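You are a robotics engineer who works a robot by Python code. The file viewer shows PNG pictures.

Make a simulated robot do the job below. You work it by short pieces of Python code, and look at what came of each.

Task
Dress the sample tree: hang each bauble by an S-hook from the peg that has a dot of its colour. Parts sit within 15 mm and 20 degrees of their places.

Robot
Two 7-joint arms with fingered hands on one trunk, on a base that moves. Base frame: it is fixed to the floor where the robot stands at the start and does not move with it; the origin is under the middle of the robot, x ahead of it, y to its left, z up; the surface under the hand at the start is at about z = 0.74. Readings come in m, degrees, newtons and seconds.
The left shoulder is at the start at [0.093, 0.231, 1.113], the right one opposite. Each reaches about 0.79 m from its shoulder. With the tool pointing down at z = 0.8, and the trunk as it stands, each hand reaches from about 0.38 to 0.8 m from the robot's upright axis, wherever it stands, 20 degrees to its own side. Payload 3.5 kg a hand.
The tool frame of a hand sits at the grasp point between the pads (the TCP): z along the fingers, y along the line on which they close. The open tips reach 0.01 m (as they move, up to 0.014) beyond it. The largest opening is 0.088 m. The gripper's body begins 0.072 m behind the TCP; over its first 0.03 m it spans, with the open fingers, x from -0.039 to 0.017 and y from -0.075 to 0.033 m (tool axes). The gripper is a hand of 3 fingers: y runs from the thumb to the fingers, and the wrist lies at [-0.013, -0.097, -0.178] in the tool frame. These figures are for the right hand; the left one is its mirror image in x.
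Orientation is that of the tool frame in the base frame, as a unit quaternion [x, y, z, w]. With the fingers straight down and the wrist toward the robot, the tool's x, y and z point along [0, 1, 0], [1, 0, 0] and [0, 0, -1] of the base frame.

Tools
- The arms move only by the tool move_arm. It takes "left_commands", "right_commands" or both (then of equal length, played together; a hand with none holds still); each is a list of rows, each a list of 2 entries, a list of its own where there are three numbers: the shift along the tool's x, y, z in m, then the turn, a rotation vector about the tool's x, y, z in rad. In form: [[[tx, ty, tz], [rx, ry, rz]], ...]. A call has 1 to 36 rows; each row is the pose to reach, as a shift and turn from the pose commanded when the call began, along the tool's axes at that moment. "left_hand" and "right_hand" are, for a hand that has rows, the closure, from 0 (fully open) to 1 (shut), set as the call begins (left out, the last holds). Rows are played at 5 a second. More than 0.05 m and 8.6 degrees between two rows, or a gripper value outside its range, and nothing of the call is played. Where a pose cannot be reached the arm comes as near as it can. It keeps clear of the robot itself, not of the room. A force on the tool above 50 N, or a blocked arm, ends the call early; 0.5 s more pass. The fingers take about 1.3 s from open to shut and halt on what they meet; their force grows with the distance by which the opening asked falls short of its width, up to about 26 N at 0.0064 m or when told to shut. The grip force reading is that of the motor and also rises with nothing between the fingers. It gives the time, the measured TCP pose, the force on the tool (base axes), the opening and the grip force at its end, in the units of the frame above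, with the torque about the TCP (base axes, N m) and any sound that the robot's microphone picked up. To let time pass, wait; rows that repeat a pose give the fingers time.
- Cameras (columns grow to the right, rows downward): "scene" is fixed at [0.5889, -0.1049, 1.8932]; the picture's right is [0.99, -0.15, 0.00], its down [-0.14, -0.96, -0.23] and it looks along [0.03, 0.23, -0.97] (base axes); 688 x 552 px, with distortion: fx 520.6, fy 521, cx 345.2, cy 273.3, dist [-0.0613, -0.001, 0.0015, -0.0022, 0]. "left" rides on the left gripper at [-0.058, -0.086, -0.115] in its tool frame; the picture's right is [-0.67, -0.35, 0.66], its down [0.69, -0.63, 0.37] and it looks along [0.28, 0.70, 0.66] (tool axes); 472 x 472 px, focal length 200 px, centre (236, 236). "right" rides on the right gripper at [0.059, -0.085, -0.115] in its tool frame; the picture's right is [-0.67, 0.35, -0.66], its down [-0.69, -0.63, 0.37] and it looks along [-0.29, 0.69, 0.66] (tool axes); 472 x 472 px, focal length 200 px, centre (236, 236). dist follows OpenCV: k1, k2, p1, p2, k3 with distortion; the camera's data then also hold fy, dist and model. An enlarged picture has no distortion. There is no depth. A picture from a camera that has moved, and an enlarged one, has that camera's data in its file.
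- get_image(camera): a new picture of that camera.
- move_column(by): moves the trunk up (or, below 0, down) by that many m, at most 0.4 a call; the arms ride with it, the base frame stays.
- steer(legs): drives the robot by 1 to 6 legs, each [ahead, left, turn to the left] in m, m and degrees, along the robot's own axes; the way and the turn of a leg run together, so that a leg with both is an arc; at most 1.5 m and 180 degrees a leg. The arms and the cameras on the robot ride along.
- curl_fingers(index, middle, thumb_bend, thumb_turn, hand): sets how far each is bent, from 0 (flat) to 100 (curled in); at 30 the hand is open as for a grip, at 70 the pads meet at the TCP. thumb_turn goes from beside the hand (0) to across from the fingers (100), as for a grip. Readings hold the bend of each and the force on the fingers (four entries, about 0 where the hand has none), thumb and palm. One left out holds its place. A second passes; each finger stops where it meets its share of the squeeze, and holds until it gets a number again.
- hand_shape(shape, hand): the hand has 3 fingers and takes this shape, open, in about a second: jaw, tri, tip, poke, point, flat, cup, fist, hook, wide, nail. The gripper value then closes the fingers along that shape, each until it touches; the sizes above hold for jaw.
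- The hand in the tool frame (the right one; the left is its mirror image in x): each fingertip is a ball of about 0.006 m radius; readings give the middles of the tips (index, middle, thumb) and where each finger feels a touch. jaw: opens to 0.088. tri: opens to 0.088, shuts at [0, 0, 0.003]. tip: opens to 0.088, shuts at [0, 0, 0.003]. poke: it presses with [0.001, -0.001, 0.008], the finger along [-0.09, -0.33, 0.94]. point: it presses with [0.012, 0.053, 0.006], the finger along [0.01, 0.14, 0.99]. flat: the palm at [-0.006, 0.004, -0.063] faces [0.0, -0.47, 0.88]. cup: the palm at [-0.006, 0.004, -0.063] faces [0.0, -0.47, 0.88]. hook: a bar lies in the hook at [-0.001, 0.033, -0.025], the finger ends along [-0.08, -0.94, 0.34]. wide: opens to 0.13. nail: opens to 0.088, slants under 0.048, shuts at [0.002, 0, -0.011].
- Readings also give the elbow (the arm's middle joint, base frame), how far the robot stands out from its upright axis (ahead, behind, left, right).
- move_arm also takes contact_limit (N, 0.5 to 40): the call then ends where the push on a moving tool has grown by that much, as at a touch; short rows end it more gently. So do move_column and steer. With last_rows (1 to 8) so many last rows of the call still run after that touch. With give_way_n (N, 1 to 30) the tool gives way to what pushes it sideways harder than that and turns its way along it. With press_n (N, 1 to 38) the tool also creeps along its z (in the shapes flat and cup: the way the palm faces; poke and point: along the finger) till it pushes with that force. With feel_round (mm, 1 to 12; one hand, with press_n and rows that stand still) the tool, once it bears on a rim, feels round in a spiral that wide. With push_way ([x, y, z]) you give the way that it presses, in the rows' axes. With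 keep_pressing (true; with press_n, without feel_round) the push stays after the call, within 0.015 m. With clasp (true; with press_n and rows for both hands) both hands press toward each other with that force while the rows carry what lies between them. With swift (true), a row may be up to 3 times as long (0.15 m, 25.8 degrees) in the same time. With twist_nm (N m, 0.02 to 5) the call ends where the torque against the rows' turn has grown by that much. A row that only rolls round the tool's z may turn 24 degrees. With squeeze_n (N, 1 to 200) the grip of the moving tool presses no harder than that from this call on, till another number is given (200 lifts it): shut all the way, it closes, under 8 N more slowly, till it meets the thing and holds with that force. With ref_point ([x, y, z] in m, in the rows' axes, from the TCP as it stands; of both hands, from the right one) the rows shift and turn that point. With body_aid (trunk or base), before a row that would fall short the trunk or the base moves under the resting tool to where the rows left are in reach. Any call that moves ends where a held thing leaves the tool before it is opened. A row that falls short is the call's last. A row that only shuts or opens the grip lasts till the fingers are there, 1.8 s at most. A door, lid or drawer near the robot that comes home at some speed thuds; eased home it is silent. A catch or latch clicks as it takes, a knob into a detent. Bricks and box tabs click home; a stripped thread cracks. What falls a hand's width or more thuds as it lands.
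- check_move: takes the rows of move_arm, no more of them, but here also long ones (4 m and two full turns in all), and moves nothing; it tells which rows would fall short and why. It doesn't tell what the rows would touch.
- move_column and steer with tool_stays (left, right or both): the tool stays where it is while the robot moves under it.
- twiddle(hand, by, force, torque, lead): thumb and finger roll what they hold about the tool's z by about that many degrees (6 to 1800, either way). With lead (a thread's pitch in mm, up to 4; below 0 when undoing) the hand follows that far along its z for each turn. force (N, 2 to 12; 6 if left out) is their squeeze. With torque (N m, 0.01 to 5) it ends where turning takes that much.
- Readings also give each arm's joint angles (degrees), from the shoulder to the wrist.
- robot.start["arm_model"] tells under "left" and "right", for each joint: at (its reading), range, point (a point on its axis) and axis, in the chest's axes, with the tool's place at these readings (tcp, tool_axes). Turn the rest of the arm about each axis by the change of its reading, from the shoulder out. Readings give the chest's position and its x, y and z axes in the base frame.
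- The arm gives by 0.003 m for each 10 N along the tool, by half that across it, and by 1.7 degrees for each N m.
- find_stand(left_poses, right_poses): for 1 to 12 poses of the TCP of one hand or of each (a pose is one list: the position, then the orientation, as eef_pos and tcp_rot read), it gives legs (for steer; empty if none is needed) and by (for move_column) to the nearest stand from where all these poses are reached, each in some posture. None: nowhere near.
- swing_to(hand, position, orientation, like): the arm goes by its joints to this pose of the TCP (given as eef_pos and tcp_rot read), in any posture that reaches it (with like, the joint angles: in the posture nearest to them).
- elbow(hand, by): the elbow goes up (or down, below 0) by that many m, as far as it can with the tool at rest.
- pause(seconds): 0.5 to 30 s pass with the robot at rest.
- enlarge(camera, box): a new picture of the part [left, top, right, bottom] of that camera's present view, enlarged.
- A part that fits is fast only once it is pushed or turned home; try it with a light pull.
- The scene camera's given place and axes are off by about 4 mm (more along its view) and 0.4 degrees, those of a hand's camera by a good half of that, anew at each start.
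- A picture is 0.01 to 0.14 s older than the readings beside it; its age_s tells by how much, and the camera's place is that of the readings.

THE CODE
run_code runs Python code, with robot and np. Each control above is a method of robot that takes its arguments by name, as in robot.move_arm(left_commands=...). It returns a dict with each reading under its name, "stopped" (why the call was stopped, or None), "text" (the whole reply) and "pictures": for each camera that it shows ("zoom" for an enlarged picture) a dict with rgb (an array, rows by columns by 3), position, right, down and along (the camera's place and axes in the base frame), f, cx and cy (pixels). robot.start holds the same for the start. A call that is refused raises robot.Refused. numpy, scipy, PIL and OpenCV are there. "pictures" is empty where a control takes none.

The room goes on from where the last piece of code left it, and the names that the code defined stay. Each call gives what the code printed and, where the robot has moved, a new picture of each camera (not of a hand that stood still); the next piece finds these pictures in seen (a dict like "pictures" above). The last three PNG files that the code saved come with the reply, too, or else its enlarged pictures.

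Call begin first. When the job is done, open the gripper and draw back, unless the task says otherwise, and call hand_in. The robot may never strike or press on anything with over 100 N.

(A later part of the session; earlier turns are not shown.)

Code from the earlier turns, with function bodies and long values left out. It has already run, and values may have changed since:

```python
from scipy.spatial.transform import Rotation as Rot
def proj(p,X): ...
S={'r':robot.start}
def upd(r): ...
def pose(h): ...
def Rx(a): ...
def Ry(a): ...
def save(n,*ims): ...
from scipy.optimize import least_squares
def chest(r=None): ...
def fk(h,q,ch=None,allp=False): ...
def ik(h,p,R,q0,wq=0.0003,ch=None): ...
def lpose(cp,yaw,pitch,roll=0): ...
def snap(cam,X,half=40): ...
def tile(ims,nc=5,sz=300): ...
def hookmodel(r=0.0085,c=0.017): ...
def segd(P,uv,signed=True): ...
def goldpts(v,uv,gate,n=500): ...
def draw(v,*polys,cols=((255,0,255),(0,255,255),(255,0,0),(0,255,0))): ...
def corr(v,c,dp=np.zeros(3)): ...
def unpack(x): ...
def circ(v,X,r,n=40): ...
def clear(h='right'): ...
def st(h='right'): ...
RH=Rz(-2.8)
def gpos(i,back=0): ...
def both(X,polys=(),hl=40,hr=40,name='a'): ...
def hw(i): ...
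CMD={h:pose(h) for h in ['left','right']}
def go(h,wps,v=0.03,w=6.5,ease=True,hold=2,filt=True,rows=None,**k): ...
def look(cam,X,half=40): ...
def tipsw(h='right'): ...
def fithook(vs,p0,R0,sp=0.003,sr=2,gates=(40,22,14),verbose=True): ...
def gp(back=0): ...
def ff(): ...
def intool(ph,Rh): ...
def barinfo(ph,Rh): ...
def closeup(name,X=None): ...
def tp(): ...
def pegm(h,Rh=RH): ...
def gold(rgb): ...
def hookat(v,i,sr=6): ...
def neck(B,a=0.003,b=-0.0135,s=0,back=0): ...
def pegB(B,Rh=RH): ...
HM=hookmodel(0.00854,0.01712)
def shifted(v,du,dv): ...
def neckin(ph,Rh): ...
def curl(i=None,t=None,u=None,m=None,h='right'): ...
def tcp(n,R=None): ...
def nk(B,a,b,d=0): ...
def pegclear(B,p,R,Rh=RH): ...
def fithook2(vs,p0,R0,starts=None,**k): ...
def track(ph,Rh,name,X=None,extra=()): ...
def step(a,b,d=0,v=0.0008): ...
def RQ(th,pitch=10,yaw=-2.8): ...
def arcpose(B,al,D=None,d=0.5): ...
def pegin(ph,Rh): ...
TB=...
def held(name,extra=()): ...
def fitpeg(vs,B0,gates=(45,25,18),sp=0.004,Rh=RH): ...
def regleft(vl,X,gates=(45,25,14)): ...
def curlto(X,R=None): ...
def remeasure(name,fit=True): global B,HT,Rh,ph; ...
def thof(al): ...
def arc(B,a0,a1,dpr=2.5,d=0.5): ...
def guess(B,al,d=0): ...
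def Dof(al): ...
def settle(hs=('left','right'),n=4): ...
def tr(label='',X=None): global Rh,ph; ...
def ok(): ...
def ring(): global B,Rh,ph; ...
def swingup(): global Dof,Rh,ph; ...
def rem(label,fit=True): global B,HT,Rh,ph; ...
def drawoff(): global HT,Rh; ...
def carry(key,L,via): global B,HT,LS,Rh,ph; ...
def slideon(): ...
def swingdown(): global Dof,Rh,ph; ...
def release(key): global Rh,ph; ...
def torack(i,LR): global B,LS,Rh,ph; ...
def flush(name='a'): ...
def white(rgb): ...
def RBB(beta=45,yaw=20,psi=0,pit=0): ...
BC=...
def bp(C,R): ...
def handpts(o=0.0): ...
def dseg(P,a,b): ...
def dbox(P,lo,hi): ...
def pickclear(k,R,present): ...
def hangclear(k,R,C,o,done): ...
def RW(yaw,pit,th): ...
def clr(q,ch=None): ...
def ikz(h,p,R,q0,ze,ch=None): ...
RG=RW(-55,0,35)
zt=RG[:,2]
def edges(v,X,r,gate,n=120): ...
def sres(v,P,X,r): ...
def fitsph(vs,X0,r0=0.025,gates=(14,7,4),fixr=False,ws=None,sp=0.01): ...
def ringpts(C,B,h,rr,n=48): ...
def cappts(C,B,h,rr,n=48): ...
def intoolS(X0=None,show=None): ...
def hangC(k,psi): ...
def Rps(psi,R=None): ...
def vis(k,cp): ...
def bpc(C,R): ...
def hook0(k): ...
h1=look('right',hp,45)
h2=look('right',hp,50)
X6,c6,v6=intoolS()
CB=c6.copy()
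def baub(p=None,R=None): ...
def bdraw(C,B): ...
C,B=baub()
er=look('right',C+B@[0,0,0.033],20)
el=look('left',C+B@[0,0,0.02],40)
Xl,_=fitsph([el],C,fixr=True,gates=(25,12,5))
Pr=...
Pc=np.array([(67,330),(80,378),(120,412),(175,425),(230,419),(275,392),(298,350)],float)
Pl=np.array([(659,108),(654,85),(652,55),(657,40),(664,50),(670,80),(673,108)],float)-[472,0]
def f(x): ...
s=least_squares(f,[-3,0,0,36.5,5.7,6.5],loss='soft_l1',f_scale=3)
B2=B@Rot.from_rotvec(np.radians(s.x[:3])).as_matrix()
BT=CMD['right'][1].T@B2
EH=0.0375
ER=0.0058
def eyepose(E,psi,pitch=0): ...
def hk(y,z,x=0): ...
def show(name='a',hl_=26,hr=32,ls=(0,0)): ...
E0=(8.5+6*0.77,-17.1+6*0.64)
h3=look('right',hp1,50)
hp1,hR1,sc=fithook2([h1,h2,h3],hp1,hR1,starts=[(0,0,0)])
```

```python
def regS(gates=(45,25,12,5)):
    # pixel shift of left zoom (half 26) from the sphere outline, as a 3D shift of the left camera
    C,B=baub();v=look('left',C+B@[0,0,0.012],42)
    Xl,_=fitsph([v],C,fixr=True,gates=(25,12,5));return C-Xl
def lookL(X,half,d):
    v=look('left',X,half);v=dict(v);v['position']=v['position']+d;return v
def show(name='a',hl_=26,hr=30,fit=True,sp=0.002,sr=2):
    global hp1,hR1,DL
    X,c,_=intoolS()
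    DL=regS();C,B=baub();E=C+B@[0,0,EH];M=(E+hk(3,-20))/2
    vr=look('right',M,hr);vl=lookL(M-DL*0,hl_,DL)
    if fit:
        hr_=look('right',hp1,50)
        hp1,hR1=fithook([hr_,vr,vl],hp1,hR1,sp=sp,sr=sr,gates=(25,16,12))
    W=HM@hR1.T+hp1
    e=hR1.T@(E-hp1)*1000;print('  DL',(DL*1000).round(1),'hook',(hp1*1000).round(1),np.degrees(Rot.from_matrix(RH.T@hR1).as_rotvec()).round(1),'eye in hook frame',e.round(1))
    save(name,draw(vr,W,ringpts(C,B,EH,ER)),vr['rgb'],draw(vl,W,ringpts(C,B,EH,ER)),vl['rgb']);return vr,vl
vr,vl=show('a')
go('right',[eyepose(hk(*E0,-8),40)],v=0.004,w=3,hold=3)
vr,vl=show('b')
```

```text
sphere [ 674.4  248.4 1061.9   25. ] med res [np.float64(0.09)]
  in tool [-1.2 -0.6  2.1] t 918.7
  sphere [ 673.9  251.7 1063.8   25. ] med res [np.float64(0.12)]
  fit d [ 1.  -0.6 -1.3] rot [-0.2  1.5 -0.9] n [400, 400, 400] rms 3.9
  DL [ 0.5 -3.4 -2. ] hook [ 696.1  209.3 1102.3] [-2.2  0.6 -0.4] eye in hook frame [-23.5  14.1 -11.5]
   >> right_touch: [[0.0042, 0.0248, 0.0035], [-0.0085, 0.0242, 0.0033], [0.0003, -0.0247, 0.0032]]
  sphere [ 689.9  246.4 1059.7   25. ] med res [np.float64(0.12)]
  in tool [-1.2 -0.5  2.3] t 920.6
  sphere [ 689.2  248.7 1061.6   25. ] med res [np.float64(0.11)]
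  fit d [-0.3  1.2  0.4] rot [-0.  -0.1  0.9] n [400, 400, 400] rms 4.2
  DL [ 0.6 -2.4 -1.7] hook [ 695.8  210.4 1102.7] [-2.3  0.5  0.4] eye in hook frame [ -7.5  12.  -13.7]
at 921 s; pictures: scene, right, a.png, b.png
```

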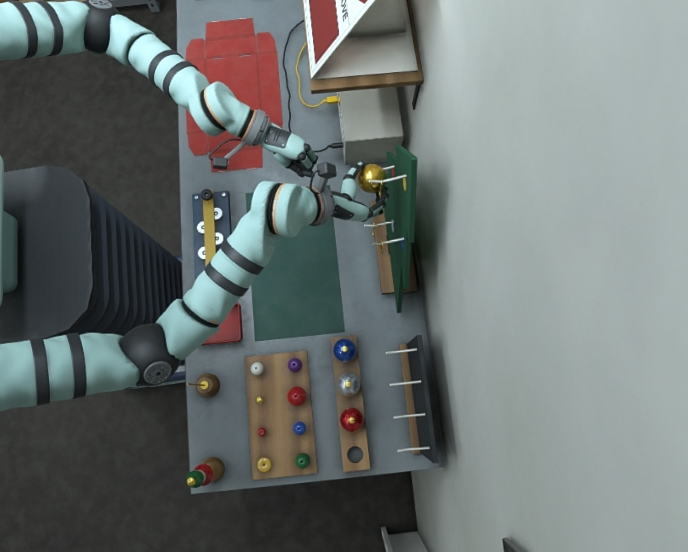

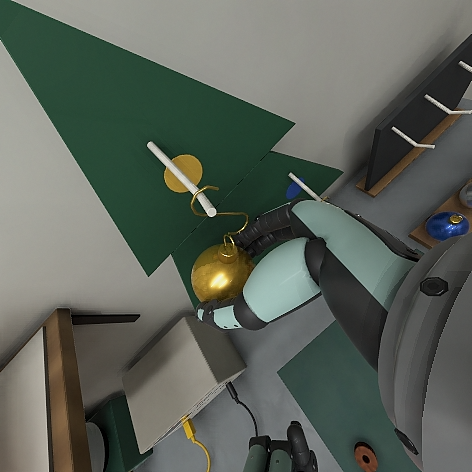

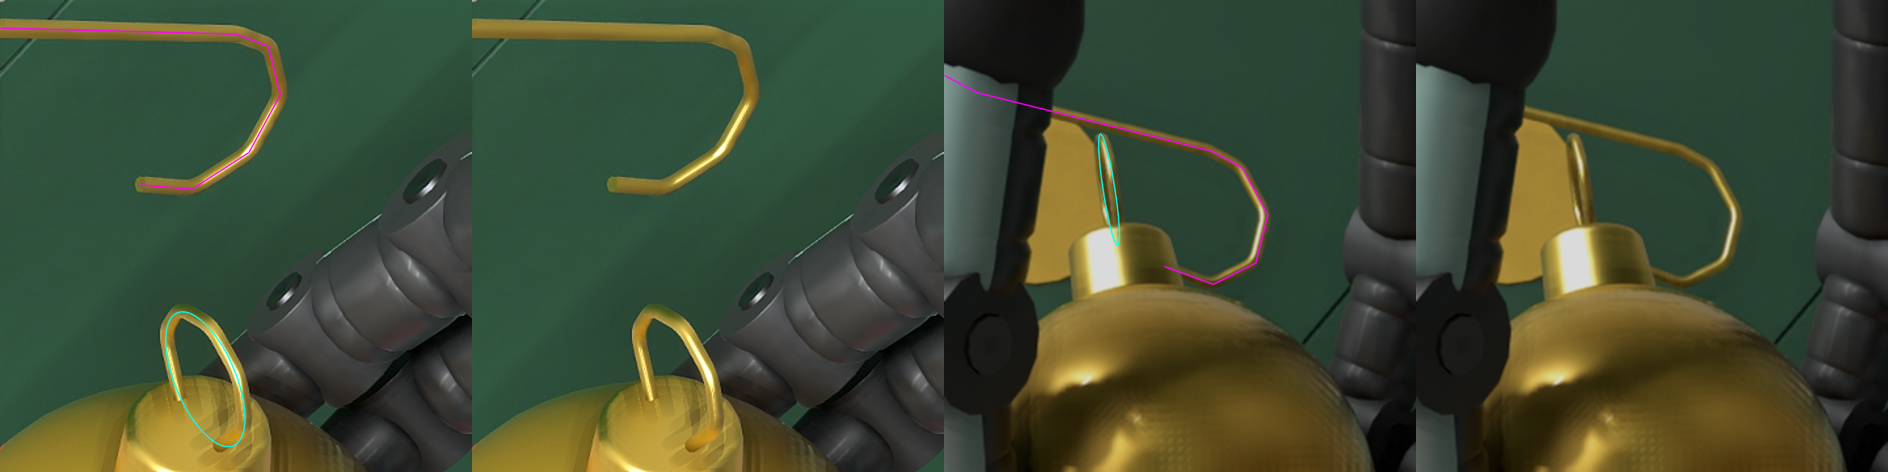

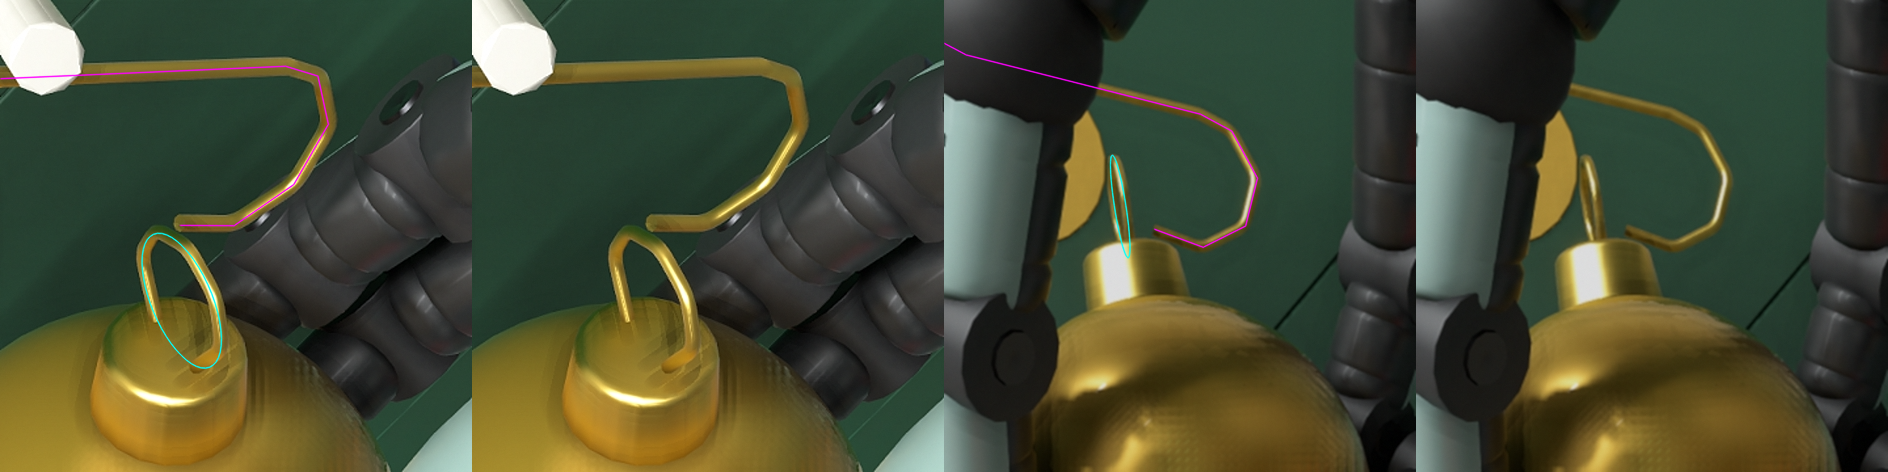

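```python
go('right',[eyepose(hk(*E0,0),40)],v=0.003,w=3,hold=3)
vr,vl=show('a')
C,B=baub();e=hR1.T@(C+B@[0,0,EH]-hp1)*1000
if abs(e[0])<1.8 and np.hypot(e[1]-E0[0],e[2]-E0[1])<2.5:
    go('right',[eyepose(hk(9.1,-17.9),40),eyepose(hk(7.8,-21.5),37)],v=0.002,w=2,hold=3,ease=False);ff()
    vr,vl=show('b')
```

```text
>> right_touch: [[0.0039, 0.0255, 0.0028], [-0.0083, 0.0244, 0.0026], [0.0001, -0.0248, 0.0031]]
  sphere [ 697.4  247.2 1060.2   25. ] med res [np.float64(0.1)]
  in tool [-1.2 -0.5  2.1] t 922.1
  sphere [ 696.2  249.4 1061.5   25. ] med res [np.float64(0.1)]
  fit d [0.4 0.2 0.4] rot [-0.  -0.1 -0.9] n [400, 400, 400] rms 4.3
  DL [ 1.1 -2.3 -1.3] hook [ 696.3  210.6 1103.1] [-2.3  0.5 -0.5] eye in hook frame [ -0.7  12.9 -13.6]
   >> right_touch: [[0.0037, 0.0255, 0.0029], [-0.0083, 0.0238, 0.0028], [-0.0003, -0.0253, 0.003]]
  F [0.3, -0.8, 0.1] ff [1.4, 1.1, 0.0, 0.0, 2.4, 0.0] open 0.0463 grip 3.1 tips [[0.0046, 0.029, 0.0033], [-0.009, 0.0288, 0.0031], [-0.0002, -0.0294, 0.003]]
  sphere [ 698.   240.3 1050.7   25. ] med res [np.float64(0.11)]
  in tool [-1.3 -0.1  2.7] t 924.0
  sphere [ 697.1  241.8 1052.5   25. ] med res [np.float64(0.13)]
  fit d [-0.1  0.1  0.1] rot [ 0.2  0.1 -0.4] n [400, 400, 400] rms 4.8
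  DL [ 0.4 -1.6 -1.2] hook [ 696.2  210.8 1103.1] [-2.   0.6 -0.9] eye in hook frame [  0.    7.7 -21.7]
at 924 s; pictures: scene, right, a.png, b.png
```

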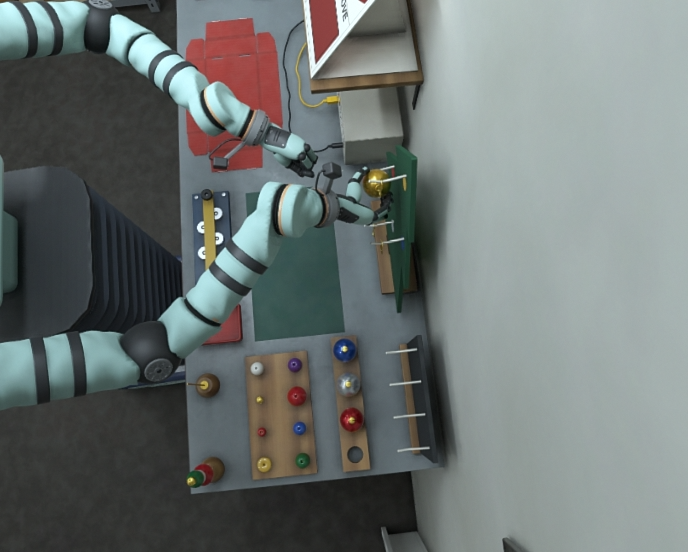

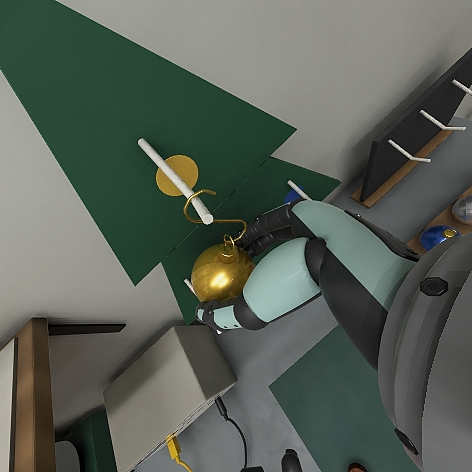

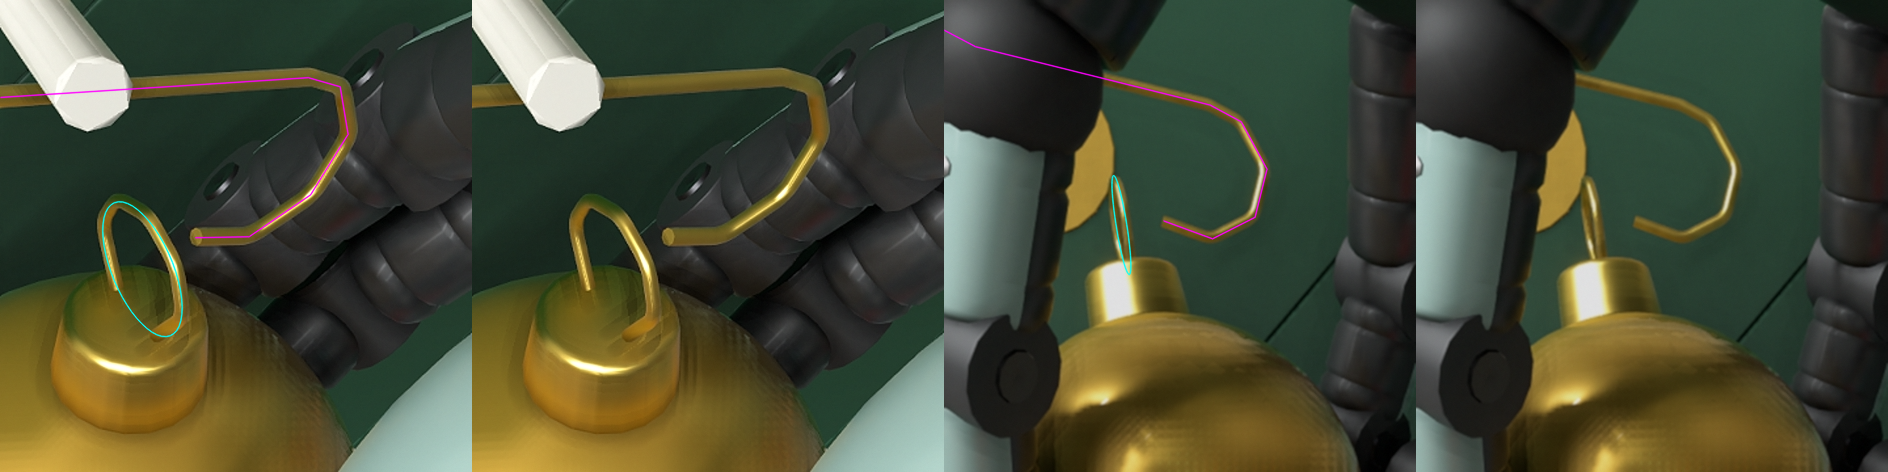

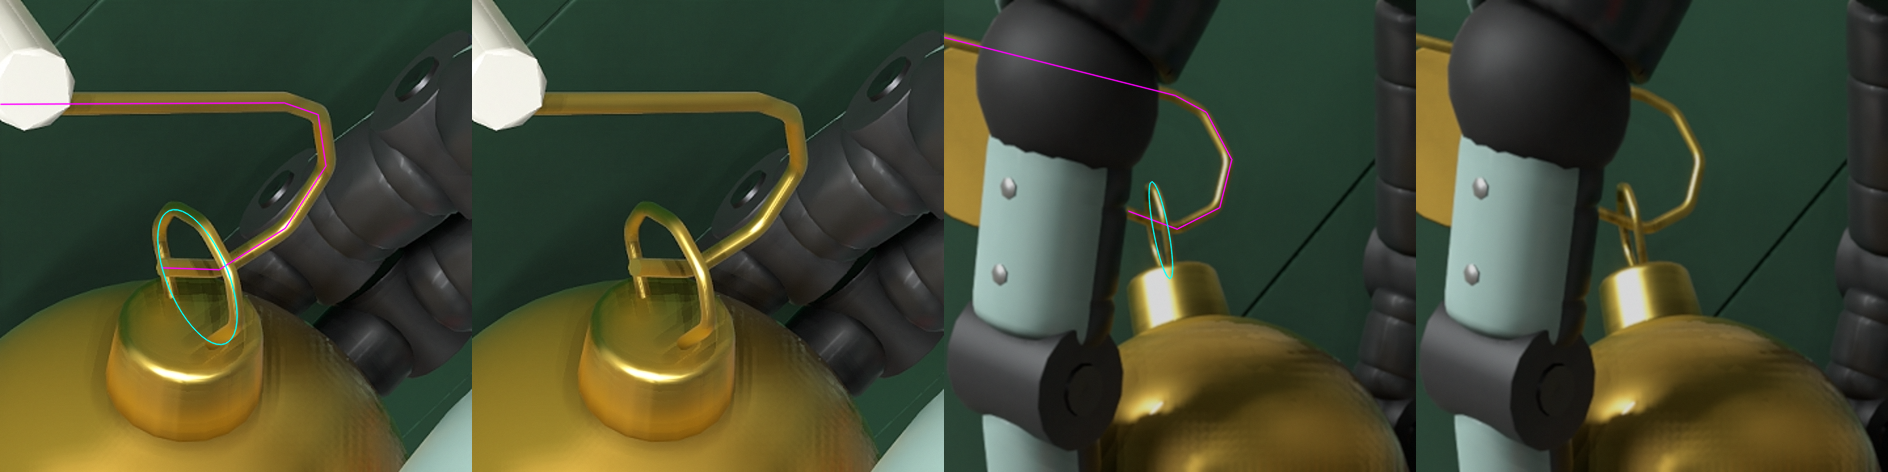

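```python
go('right',[eyepose(hk(6.3,-24.5),28),eyepose(hk(3.5,-26.6),14),eyepose(hk(1.3,-28.0),0)],v=0.003,w=2.5,hold=3,ease=False,contact_limit=3);ff();st()
vr,vl=show('a',fit=False)
C,B=baub()
sv=look('scene',C+[0.01,0,0],30);save('b',sv['rgb'])
```

```text
>> right_touch: [[0.0035, 0.025, 0.003], [-0.0076, 0.0243, 0.0037], [0.0003, -0.0252, 0.0026]]
  F [0.0, 0.2, -0.9] ff [1.4, 1.1, 0.0, 0.1, 2.3, 0.1] open 0.0463 grip 2.9 tips [[0.0046, 0.029, 0.0033], [-0.009, 0.0288, 0.0031], [-0.0002, -0.0294, 0.003]]
  elbow [0.3292, 0.0337, 1.1589] q [63.4, 3.7, -39.8, 54.4, 24.5, -91.2, 146.9] clear 0.232 stop None
  sphere [ 696.1  211.1 1037.3   25. ] med res [np.float64(0.04)]
  in tool [-1.3 -0.2  2.4] t 928.0
  sphere [ 694.3  214.1 1039.7   25. ] med res [np.float64(0.12)]
  DL [ 1.5 -2.8 -2.1] hook [ 696.2  210.8 1103.1] [-2.   0.6 -0.9] eye in hook frame [ -0.1   1.5 -28. ]
at 928 s; pictures: scene, right, a.png, b.png
```

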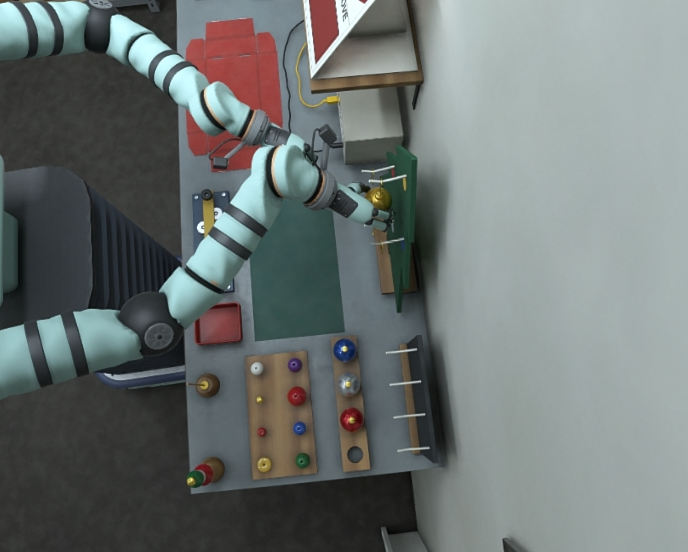

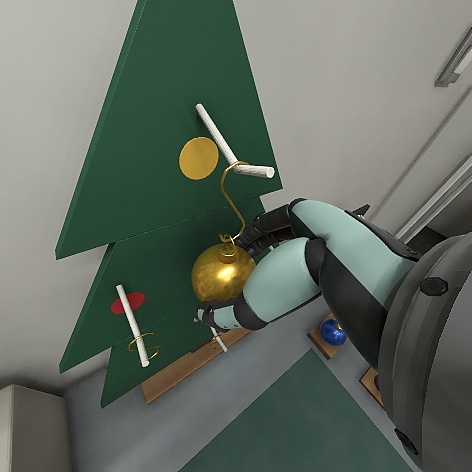

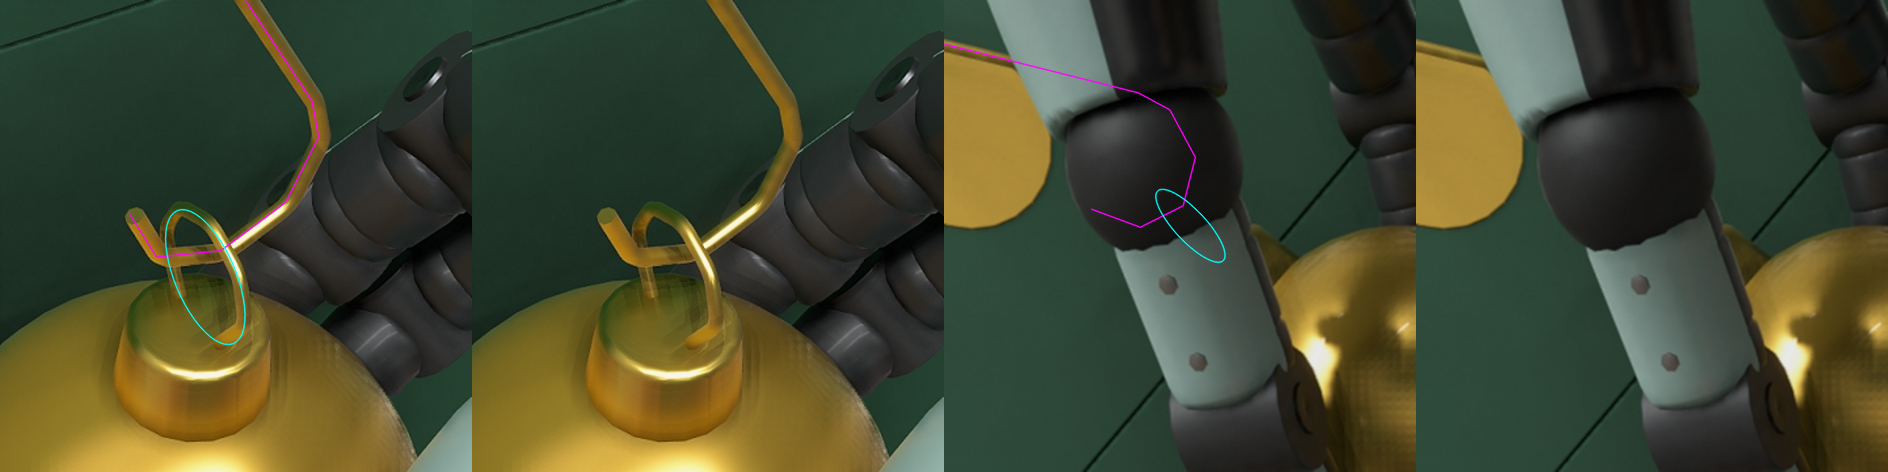

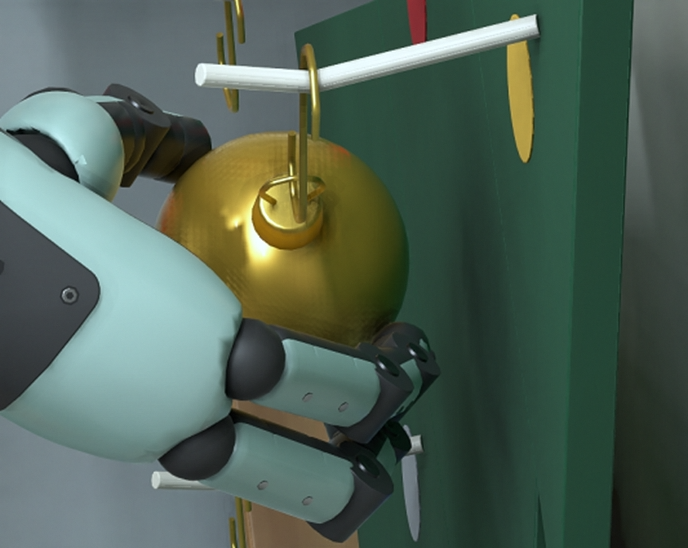

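```python
def wd(k,done,o=5):
    C,B=baub();p,R=CMD['right'];P,r=handpts(o);res=[]
    for up in (0,15,30,45):
        h=-R[:,2]*[1,1,0];h/=np.linalg.norm(h);d=h*np.cos(np.radians(up))+np.array([0,0,1])*np.sin(np.radians(up))
        m={}
        for s in np.linspace(0,0.07,15):
            c=hangclear(k,R,C+d*s-[0.002,-0.002,0],o,done);W=p+d*s+P@R.T
            c['own']=min((np.linalg.norm(W-C,axis=1)-r-0.025).min(),(dseg(W,C,C+[0,0,0.044])-r-0.007).min())
            for a in c: m[a]=min(m.get(a,9),c[a])
        print(up,{a:round(b*1000) for a,b in m.items()})
wd('yellow',[])
go('right',[eyepose(hk(1.3,-28.9),0)],v=0.001,hold=2)
go('right',None,rows=[CMD['right']]*6,filt=False,right_hand=0.34);ff()
C,B=baub();va=look('right',C+[0,0,0.03],75)
go('right',None,rows=[CMD['right']]*5,filt=False);ff()
vb=look('right',C+[0,0,0.03],75);sv=look('scene',C+[0.01,0,0],30)
save('a',va['rgb'],vb['rgb'],sv['rgb'])
```

```text
0 {'board': 6, 'table': 286, 'peg': 5, 'bb': 1000, 'own': 4}
15 {'board': 6, 'table': 286, 'peg': 16, 'bb': 1000, 'own': 4}
30 {'board': 6, 'table': 286, 'peg': 23, 'bb': 1000, 'own': 4}
45 {'board': 6, 'table': 286, 'peg': 23, 'bb': 1000, 'own': 4}
   >> right_touch: [[0.0037, 0.0246, 0.0035], [-0.0081, 0.0234, 0.0028], [-0.0005, -0.0249, 0.0032]]
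  F [0.4, 0.2, -0.1] ff [0.1, 0.0, 0.0, 0.1, 0.1, 0.0] open 0.06 grip 0.0 tips [[0.0051, 0.035, 0.0036], [-0.0085, 0.0345, 0.0031], [0.0002, -0.0362, 0.0024]]
  F [0.6, 0.0, 0.1] ff [0.0, 0.0, 0.1, 0.0, 0.1, 0.1] open 0.06 grip 0.0 tips [[0.0051, 0.035, 0.0036], [-0.0085, 0.0345, 0.0031], [0.0002, -0.0362, 0.0024]]
at 933 s; pictures: scene, right, a.png
```

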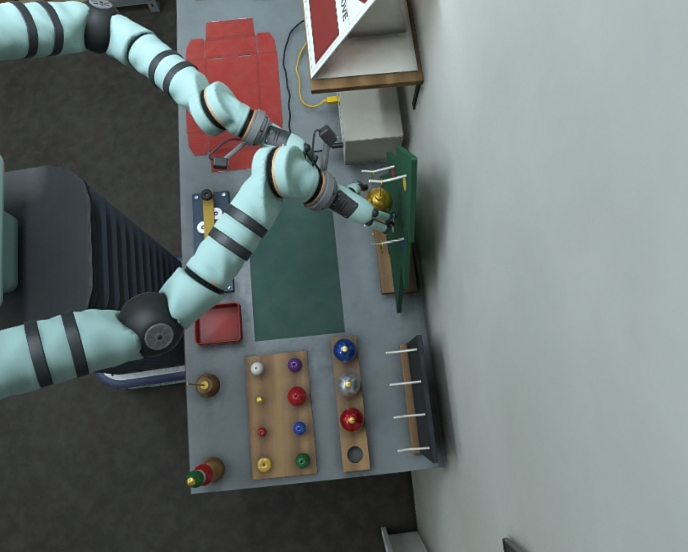

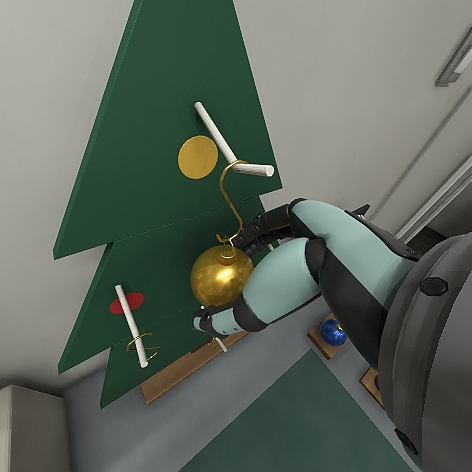

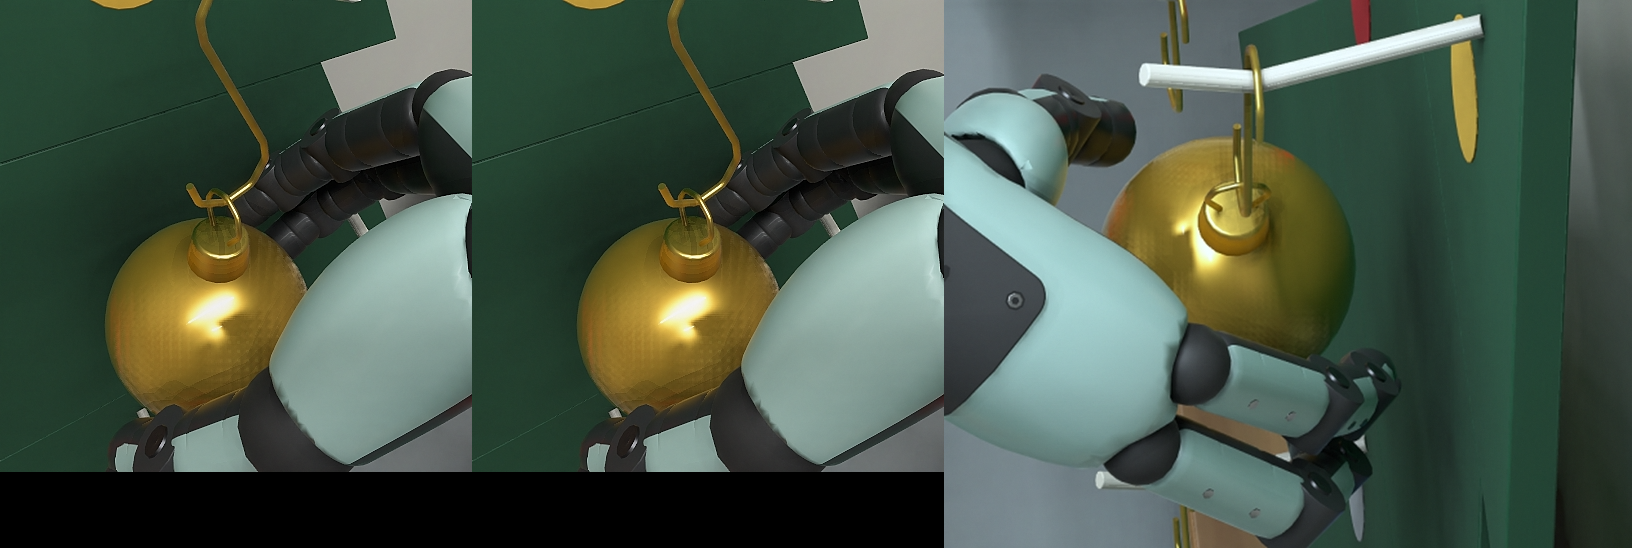

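```python
def withdraw(up=35):
    p,R=CMD['right'];h=-R[:,2]*[1,1,0];h/=np.linalg.norm(h);d=h*np.cos(np.radians(up))+np.array([0,0,1])*np.sin(np.radians(up))
    go('right',[(p+d*0.045,R)],v=0.006,hold=0)
    go('right',[(p+d*0.06+[-0.06,-0.02,0],R)],v=0.015);st()
withdraw()
vy=look('left',TB['yellow']-[0,0,0.055],55);vy2=look('right',TB['yellow']-[0,0,0.055],70)
def toseat(k):
    p,R=bp(BC[k],RG)
    go('right',[((0.57,0.03,1.0),RG)],v=0.025,hold=0,right_hand=0.25);st()
    go('right',[(p-0.075*zt,R)],v=0.02,hold=2);st()
for k,b in dict(red=(0.5958,-0.1545),silver=(0.599,-0.082),blue=(0.6021,-0.0095)).items(): BC[k]=np.array([*b,0.7742])
toseat('red')
v2=look('right',BC['red']+[0,0,0.008],60)
X,_=fitsph([v2],BC['red'],fixr=True)
save('a',vy['rgb'],vy2['rgb'],draw(v2,circ(v2,X,0.025),*bdraw(X,RH)))
```

```text
elbow [0.2802, -0.0168, 1.0836] q [44.0, 8.7, -32.3, 95.7, 29.6, -121.3, 149.9] clear 0.144 stop None
  elbow [0.2187, -0.1392, 1.0653] q [29.5, 29.8, -32.5, 106.4, 31.3, -105.6, 143.9] clear 0.141 stop None
  elbow [0.1547, -0.2265, 1.0898] q [18.3, 48.1, -37.1, 78.8, 14.9, -47.4, 132.8] clear 0.075 stop None
  sphere [ 597.  -154.2  773.2   25. ] med res [np.float64(0.09)]
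at 945 s; pictures: scene, right, a.png
```

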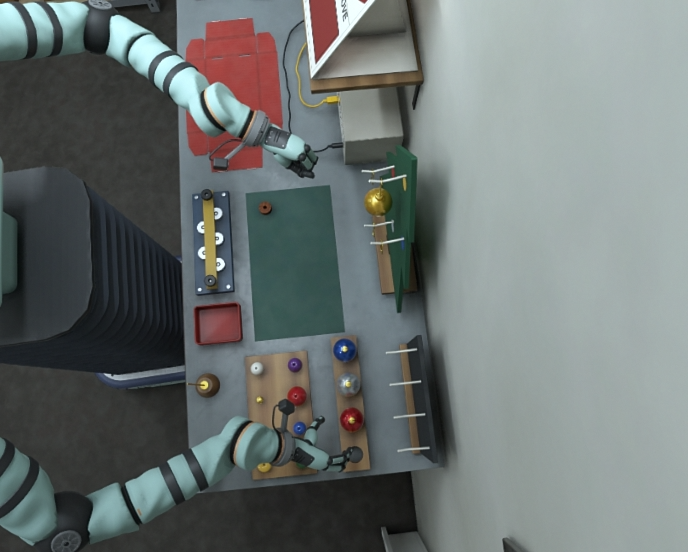

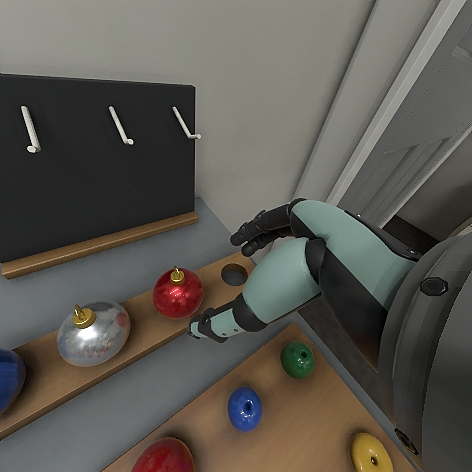

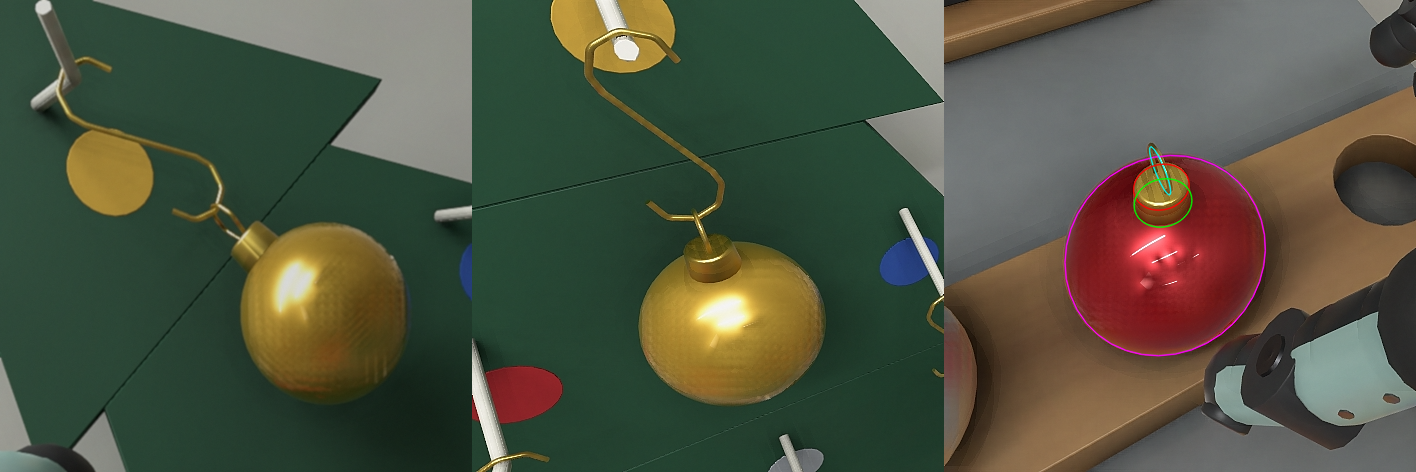

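```python
done=['yellow']
def approach(k,X):
    p,R=bp(X,RG)
    go('right',[(p-0.028*zt,R)],v=0.008,hold=3,contact_limit=4);st()
    v3=look('right',X+[0,0,0.008],62);X3,_=fitsph([v3],X,fixr=True)
    if clear()<0.04: print('elbow low');return X3
    p,R=bp(X3,RG)
    go('right',[(p,R)],v=0.004,hold=3,contact_limit=3);st();ff()
    v4=look('right',X3+[0,0,0.008],68);X4,_=fitsph([v4],X3,fixr=True)
    es2=look('scene',X3,24)
    T=np.array(S['r']['right_fingertips'])@CMD['right'][1].T+CMD['right'][0]
    print('  in tool',(CMD['right'][1].T@(X4-CMD['right'][0])*1000).round(1))
    save('a',*[draw(v,circ(v,X4,0.025),*[circ(v,t,0.006) for t in T]) for v in (v4,es2)])
    return X4
upd(robot.elbow(hand='right',by=0.035));st();print(pose('right')[0]-CMD['right'][0])
X4=approach('red',X)
```

```text
elbow [0.1814, -0.243, 1.1286] q [26.9, 55.4, -55.5, 79.3, 14.0, -46.9, 150.2] clear 0.086 stop None
[ 0.0005 -0.0005 -0.0005]
  elbow [0.2028, -0.2083, 1.1013] q [29.9, 45.7, -56.2, 64.6, 8.8, -40.7, 148.4] clear 0.075 stop None
  sphere [ 596.9 -155.   773.1   25. ] med res [np.float64(0.07)]
  elbow [0.2209, -0.1779, 1.0877] q [32.4, 39.1, -56.5, 53.0, 4.5, -35.0, 147.9] clear 0.075 stop None
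  F [0.7, 0.9, 0.0] ff [0.0, 0.0, 0.0, 0.0, 0.0, 0.1] open 0.0675 grip 0.1 tips [[0.0059, 0.0391, 0.0042], [-0.0089, 0.0394, 0.0031], [-0.0003, -0.0397, 0.0028]]
  sphere [ 595.9 -155.2  773.9   25. ] med res [np.float64(0.11)]
  in tool [-1.9 -0.4  0.8]
at 952 s; pictures: scene, right, a.png
```

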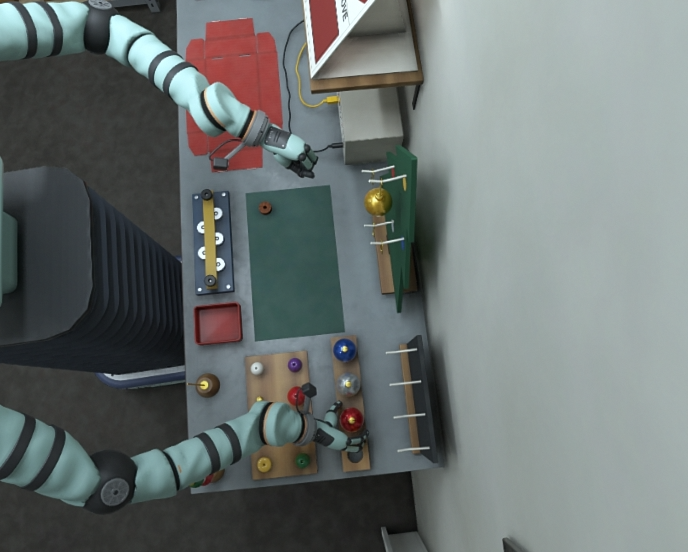

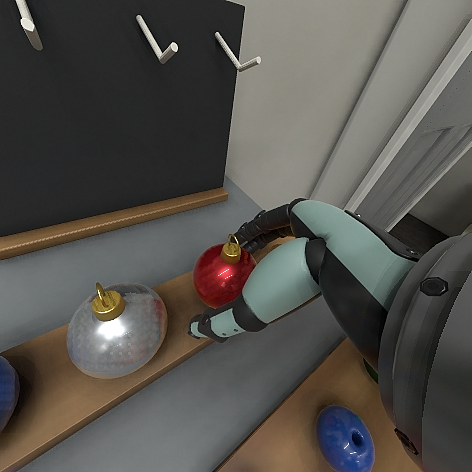

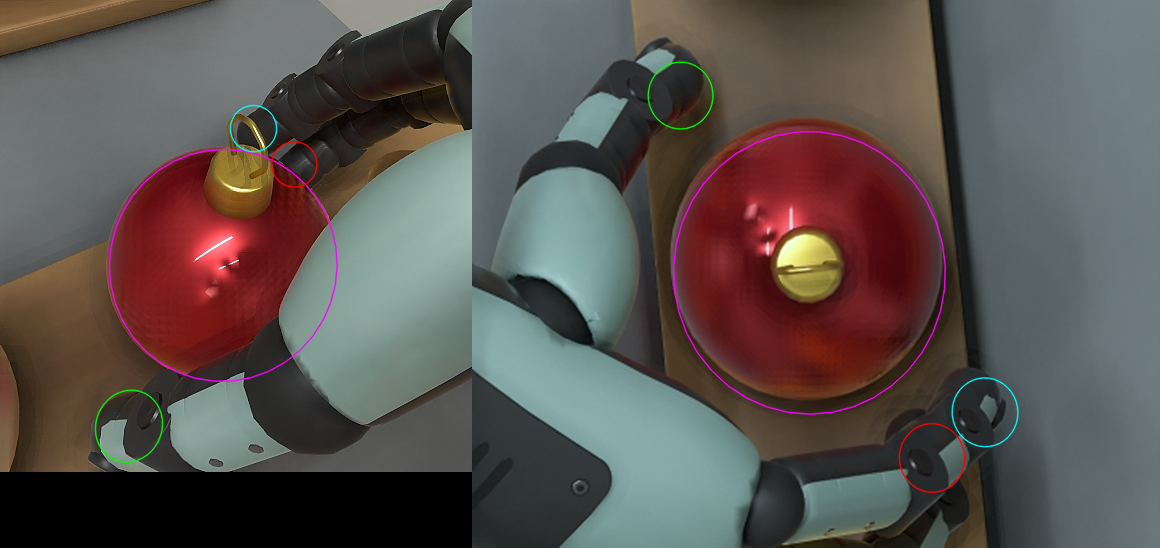

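```python
def grip(X4):
    global CB,BT
    p,R=bp(X4+0.0004*zt,RG)
    go('right',[(p,R)],v=0.004,hold=3,right_hand=0.37,squeeze_n=5)
    go('right',None,rows=[CMD['right']]*6,filt=False,right_hand=1.0,squeeze_n=3);ff()
    X5,c5,v5=intoolS()
    f=S['r']['right_finger forces']
    if min(f[0],f[1])<0.5 or f[4]<1.5: print('grip uneven');return
    p,R=CMD['right'];go('right',[(p+[0,0,0.004],R)],v=0.002,hold=2)
    upd(robot.pause(seconds=3));ff()
    X6,c6,v6=intoolS();CB=c6.copy();BT=RG.T@RH@Rx(-1)@Ry(1)
    C,B=baub();er=look('right',C+B@[0,0,0.033],20)
    save('a',draw(v5,circ(v5,X5,0.025)),draw(v6,circ(v6,X6,0.025)),draw(er,*bdraw(C,B)))
grip(X4)
```

```text
>> right_touch: [[0.0046, 0.0239, 0.0031], [-0.0075, 0.023, 0.0024], [0.0005, -0.0256, 0.0029]]
  F [0.2, -0.3, 1.3] ff [1.9, 1.3, 0.0, 0.0, 2.6, 0.0] open 0.0459 grip 2.7 tips [[0.0054, 0.0281, 0.0042], [-0.0089, 0.0272, 0.0041], [-0.0001, -0.0317, 0.0027]]
  sphere [ 594.4 -153.1  775.9   25. ] med res [np.float64(0.11)]
  in tool [-0.4 -2.5  0. ] t 955.7
   >> right_touch: [[0.005, 0.0225, 0.0028], [-0.0071, 0.0224, 0.0031], [-0.0004, -0.0267, 0.0018]]
  F [0.2, -0.1, 0.1] ff [1.9, 1.1, 0.0, 0.1, 2.9, 0.0] open 0.046 grip 3.2 tips [[0.0054, 0.0281, 0.0042], [-0.0089, 0.0272, 0.0041], [-0.0001, -0.0317, 0.0027]]
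  sphere [ 594.2 -153.   779.5   25. ] med res [np.float64(0.12)]
  in tool [-0.5 -2.6  0.3] t 960.0
at 960 s; pictures: scene, right, a.png
```

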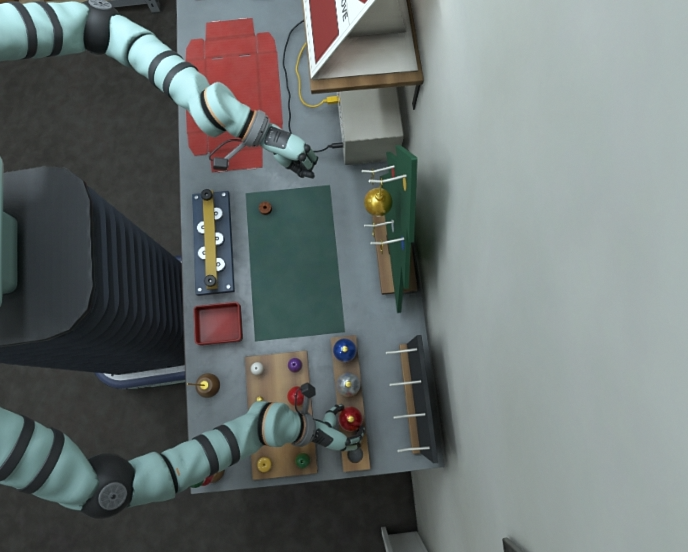

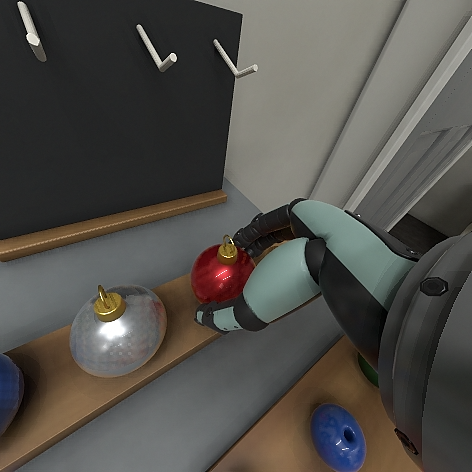

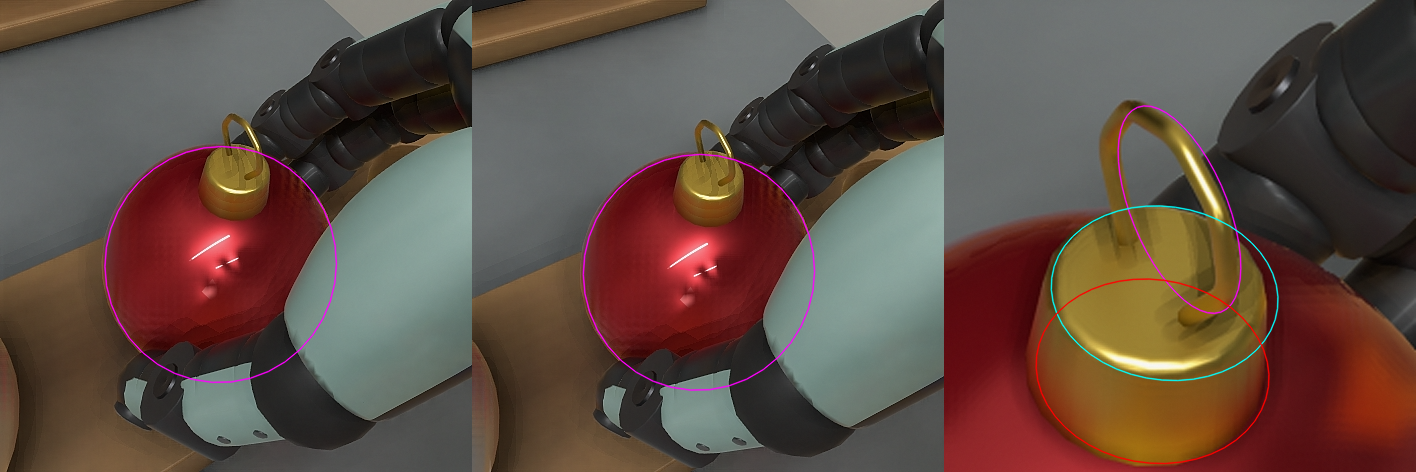

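```python
c_old=CB.copy()
upd(robot.pause(seconds=8));ff()
X6,c6,v6=intoolS()
def carryB(k):
    global CB
    p,R=CMD['right'];C=p+R@CB
    go('right',[(p+[-0.003,0,0.03],R)],v=0.008,hold=0)
    go('right',[bpc((0.57,C[1]+0.04,0.89),RG)],v=0.02,hold=0);st()
    go('right',[bpc((0.58,max(0.05,C[1]+0.08),0.97),RG)],v=0.025,hold=2);st()
    X6,c6,v6=intoolS();CB=c6.copy()
if np.linalg.norm(c6-c_old)<0.0007:
    CB=c6.copy();carryB('red')
    # reach at the hook for some trunk heights
    q=np.array(S['r']['right_joint angles'],float);cp,cR=chest();cp0=np.array([0.063,0.2188,1.1036])
    for s in (0,0.4,0.6):
        ch=(cp+(cp0-cp)*s,cR@Ry(9.7*s))
        for k in ('red','silver'):
          for psi in (0,40):
            q2,e1,e2=ik('right',*bp(hangC(k,psi),Rps(psi)),q,ch=ch);print(s,k,'psi',psi,q2.round(0),round(e1,1),round(e2,1),clr(q2,ch))
```

```text
F [0.2, 0.1, -0.1] ff [1.8, 1.2, 0.1, 0.1, 2.9, 0.1] open 0.046 grip 2.1 tips [[0.0054, 0.0281, 0.0042], [-0.0089, 0.0272, 0.0041], [-0.0001, -0.0317, 0.0027]]
  sphere [ 594.2 -153.1  779.6   25. ] med res [np.float64(0.11)]
  in tool [-0.5 -2.5  0.3] t 968.0
   >> right_touch: [[0.0051, 0.0228, 0.0038], [-0.007, 0.0221, 0.003], [0.0, -0.0261, 0.0022]]
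   >> right_touch: [[0.0052, 0.023, 0.0026], [-0.008, 0.0224, 0.0025], [0.0, -0.0264, 0.0014]]
  elbow [0.1943, -0.2384, 1.1322] q [29.8, 53.9, -52.1, 90.8, 23.6, -64.1, 149.6] clear 0.137 stop None
   >> right_touch: [[0.0051, 0.0229, 0.0031], [-0.0075, 0.0217, 0.0031], [-0.0001, -0.0261, 0.0016]]
  elbow [0.2399, -0.1383, 1.0833] q [35.2, 31.6, -42.9, 99.4, 31.2, -101.3, 152.1] clear 0.151 stop None
  sphere [580.6  50.1 969.9  25. ] med res [np.float64(0.09)]
  in tool [-0.2 -2.1  0.8] t 974.2
0 red psi 0 [ 74. -12. -87.  11.  44. -48. 153.] 17.8 9.7 (np.float64(0.28), array([0.303, 0.126, 1.178]))
0 red psi 40 [ 73.  -9. -79.  11.  52. -26. 157.] 4.6 1.0 (np.float64(0.276), array([0.311, 0.114, 1.181]))
0 silver psi 0 [ 62.  -6. -87.  11.  27. -35. 158.] 34.8 11.2 (np.float64(0.203), array([0.295, 0.086, 1.129]))
0 silver psi 40 [ 62.  -5. -82.  11.  33. -16. 167.] 25.0 1.0 (np.float64(0.2), array([0.299, 0.078, 1.131]))
0.4 red psi 0 [ 77. -10. -46.  26.  22. -79. 150.] 0.0 0.0 (np.float64(0.23), array([0.337, 0.12 , 1.119]))
0.4 red psi 40 [ 60.  -6. -22.  52.  16. -63. 148.] 0.0 0.0 (np.float64(0.144), array([0.319, 0.073, 1.049]))
0.4 silver psi 0 [ 64.  -7. -38.  24.   1. -64. 148.] 0.0 0.0 (np.float64(0.165), array([0.322, 0.088, 1.063]))
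0.4 silver psi 40 [ 49.  -3. -20.  48.  10. -45. 137.] 0.0 0.0 (np.float64(0.09), array([0.294, 0.04 , 1.007]))
0.6 red psi 0 [ 74.  -7. -35.  43.  18. -93. 149.] 0.0 0.0 (np.float64(0.173), array([0.348, 0.1  , 1.06 ]))
0.6 red psi 40 [ 61.  -6. -20.  61.  19. -73. 149.] 0.0 0.0 (np.float64(0.111), array([0.327, 0.071, 1.007]))
0.6 silver psi 0 [ 58.  -4. -31.  46.   2. -79. 143.] 0.0 0.0 (np.float64(0.093), array([0.321, 0.06 , 0.994]))
0.6 silver psi 40 [ 48.  -2. -19.  61.  14. -57. 138.] 0.0 0.0 (np.float64(0.045), array([0.294, 0.033, 0.957]))
at 974 s; pictures: scene, right, 904_zoom.png, 908_zoom.png
```

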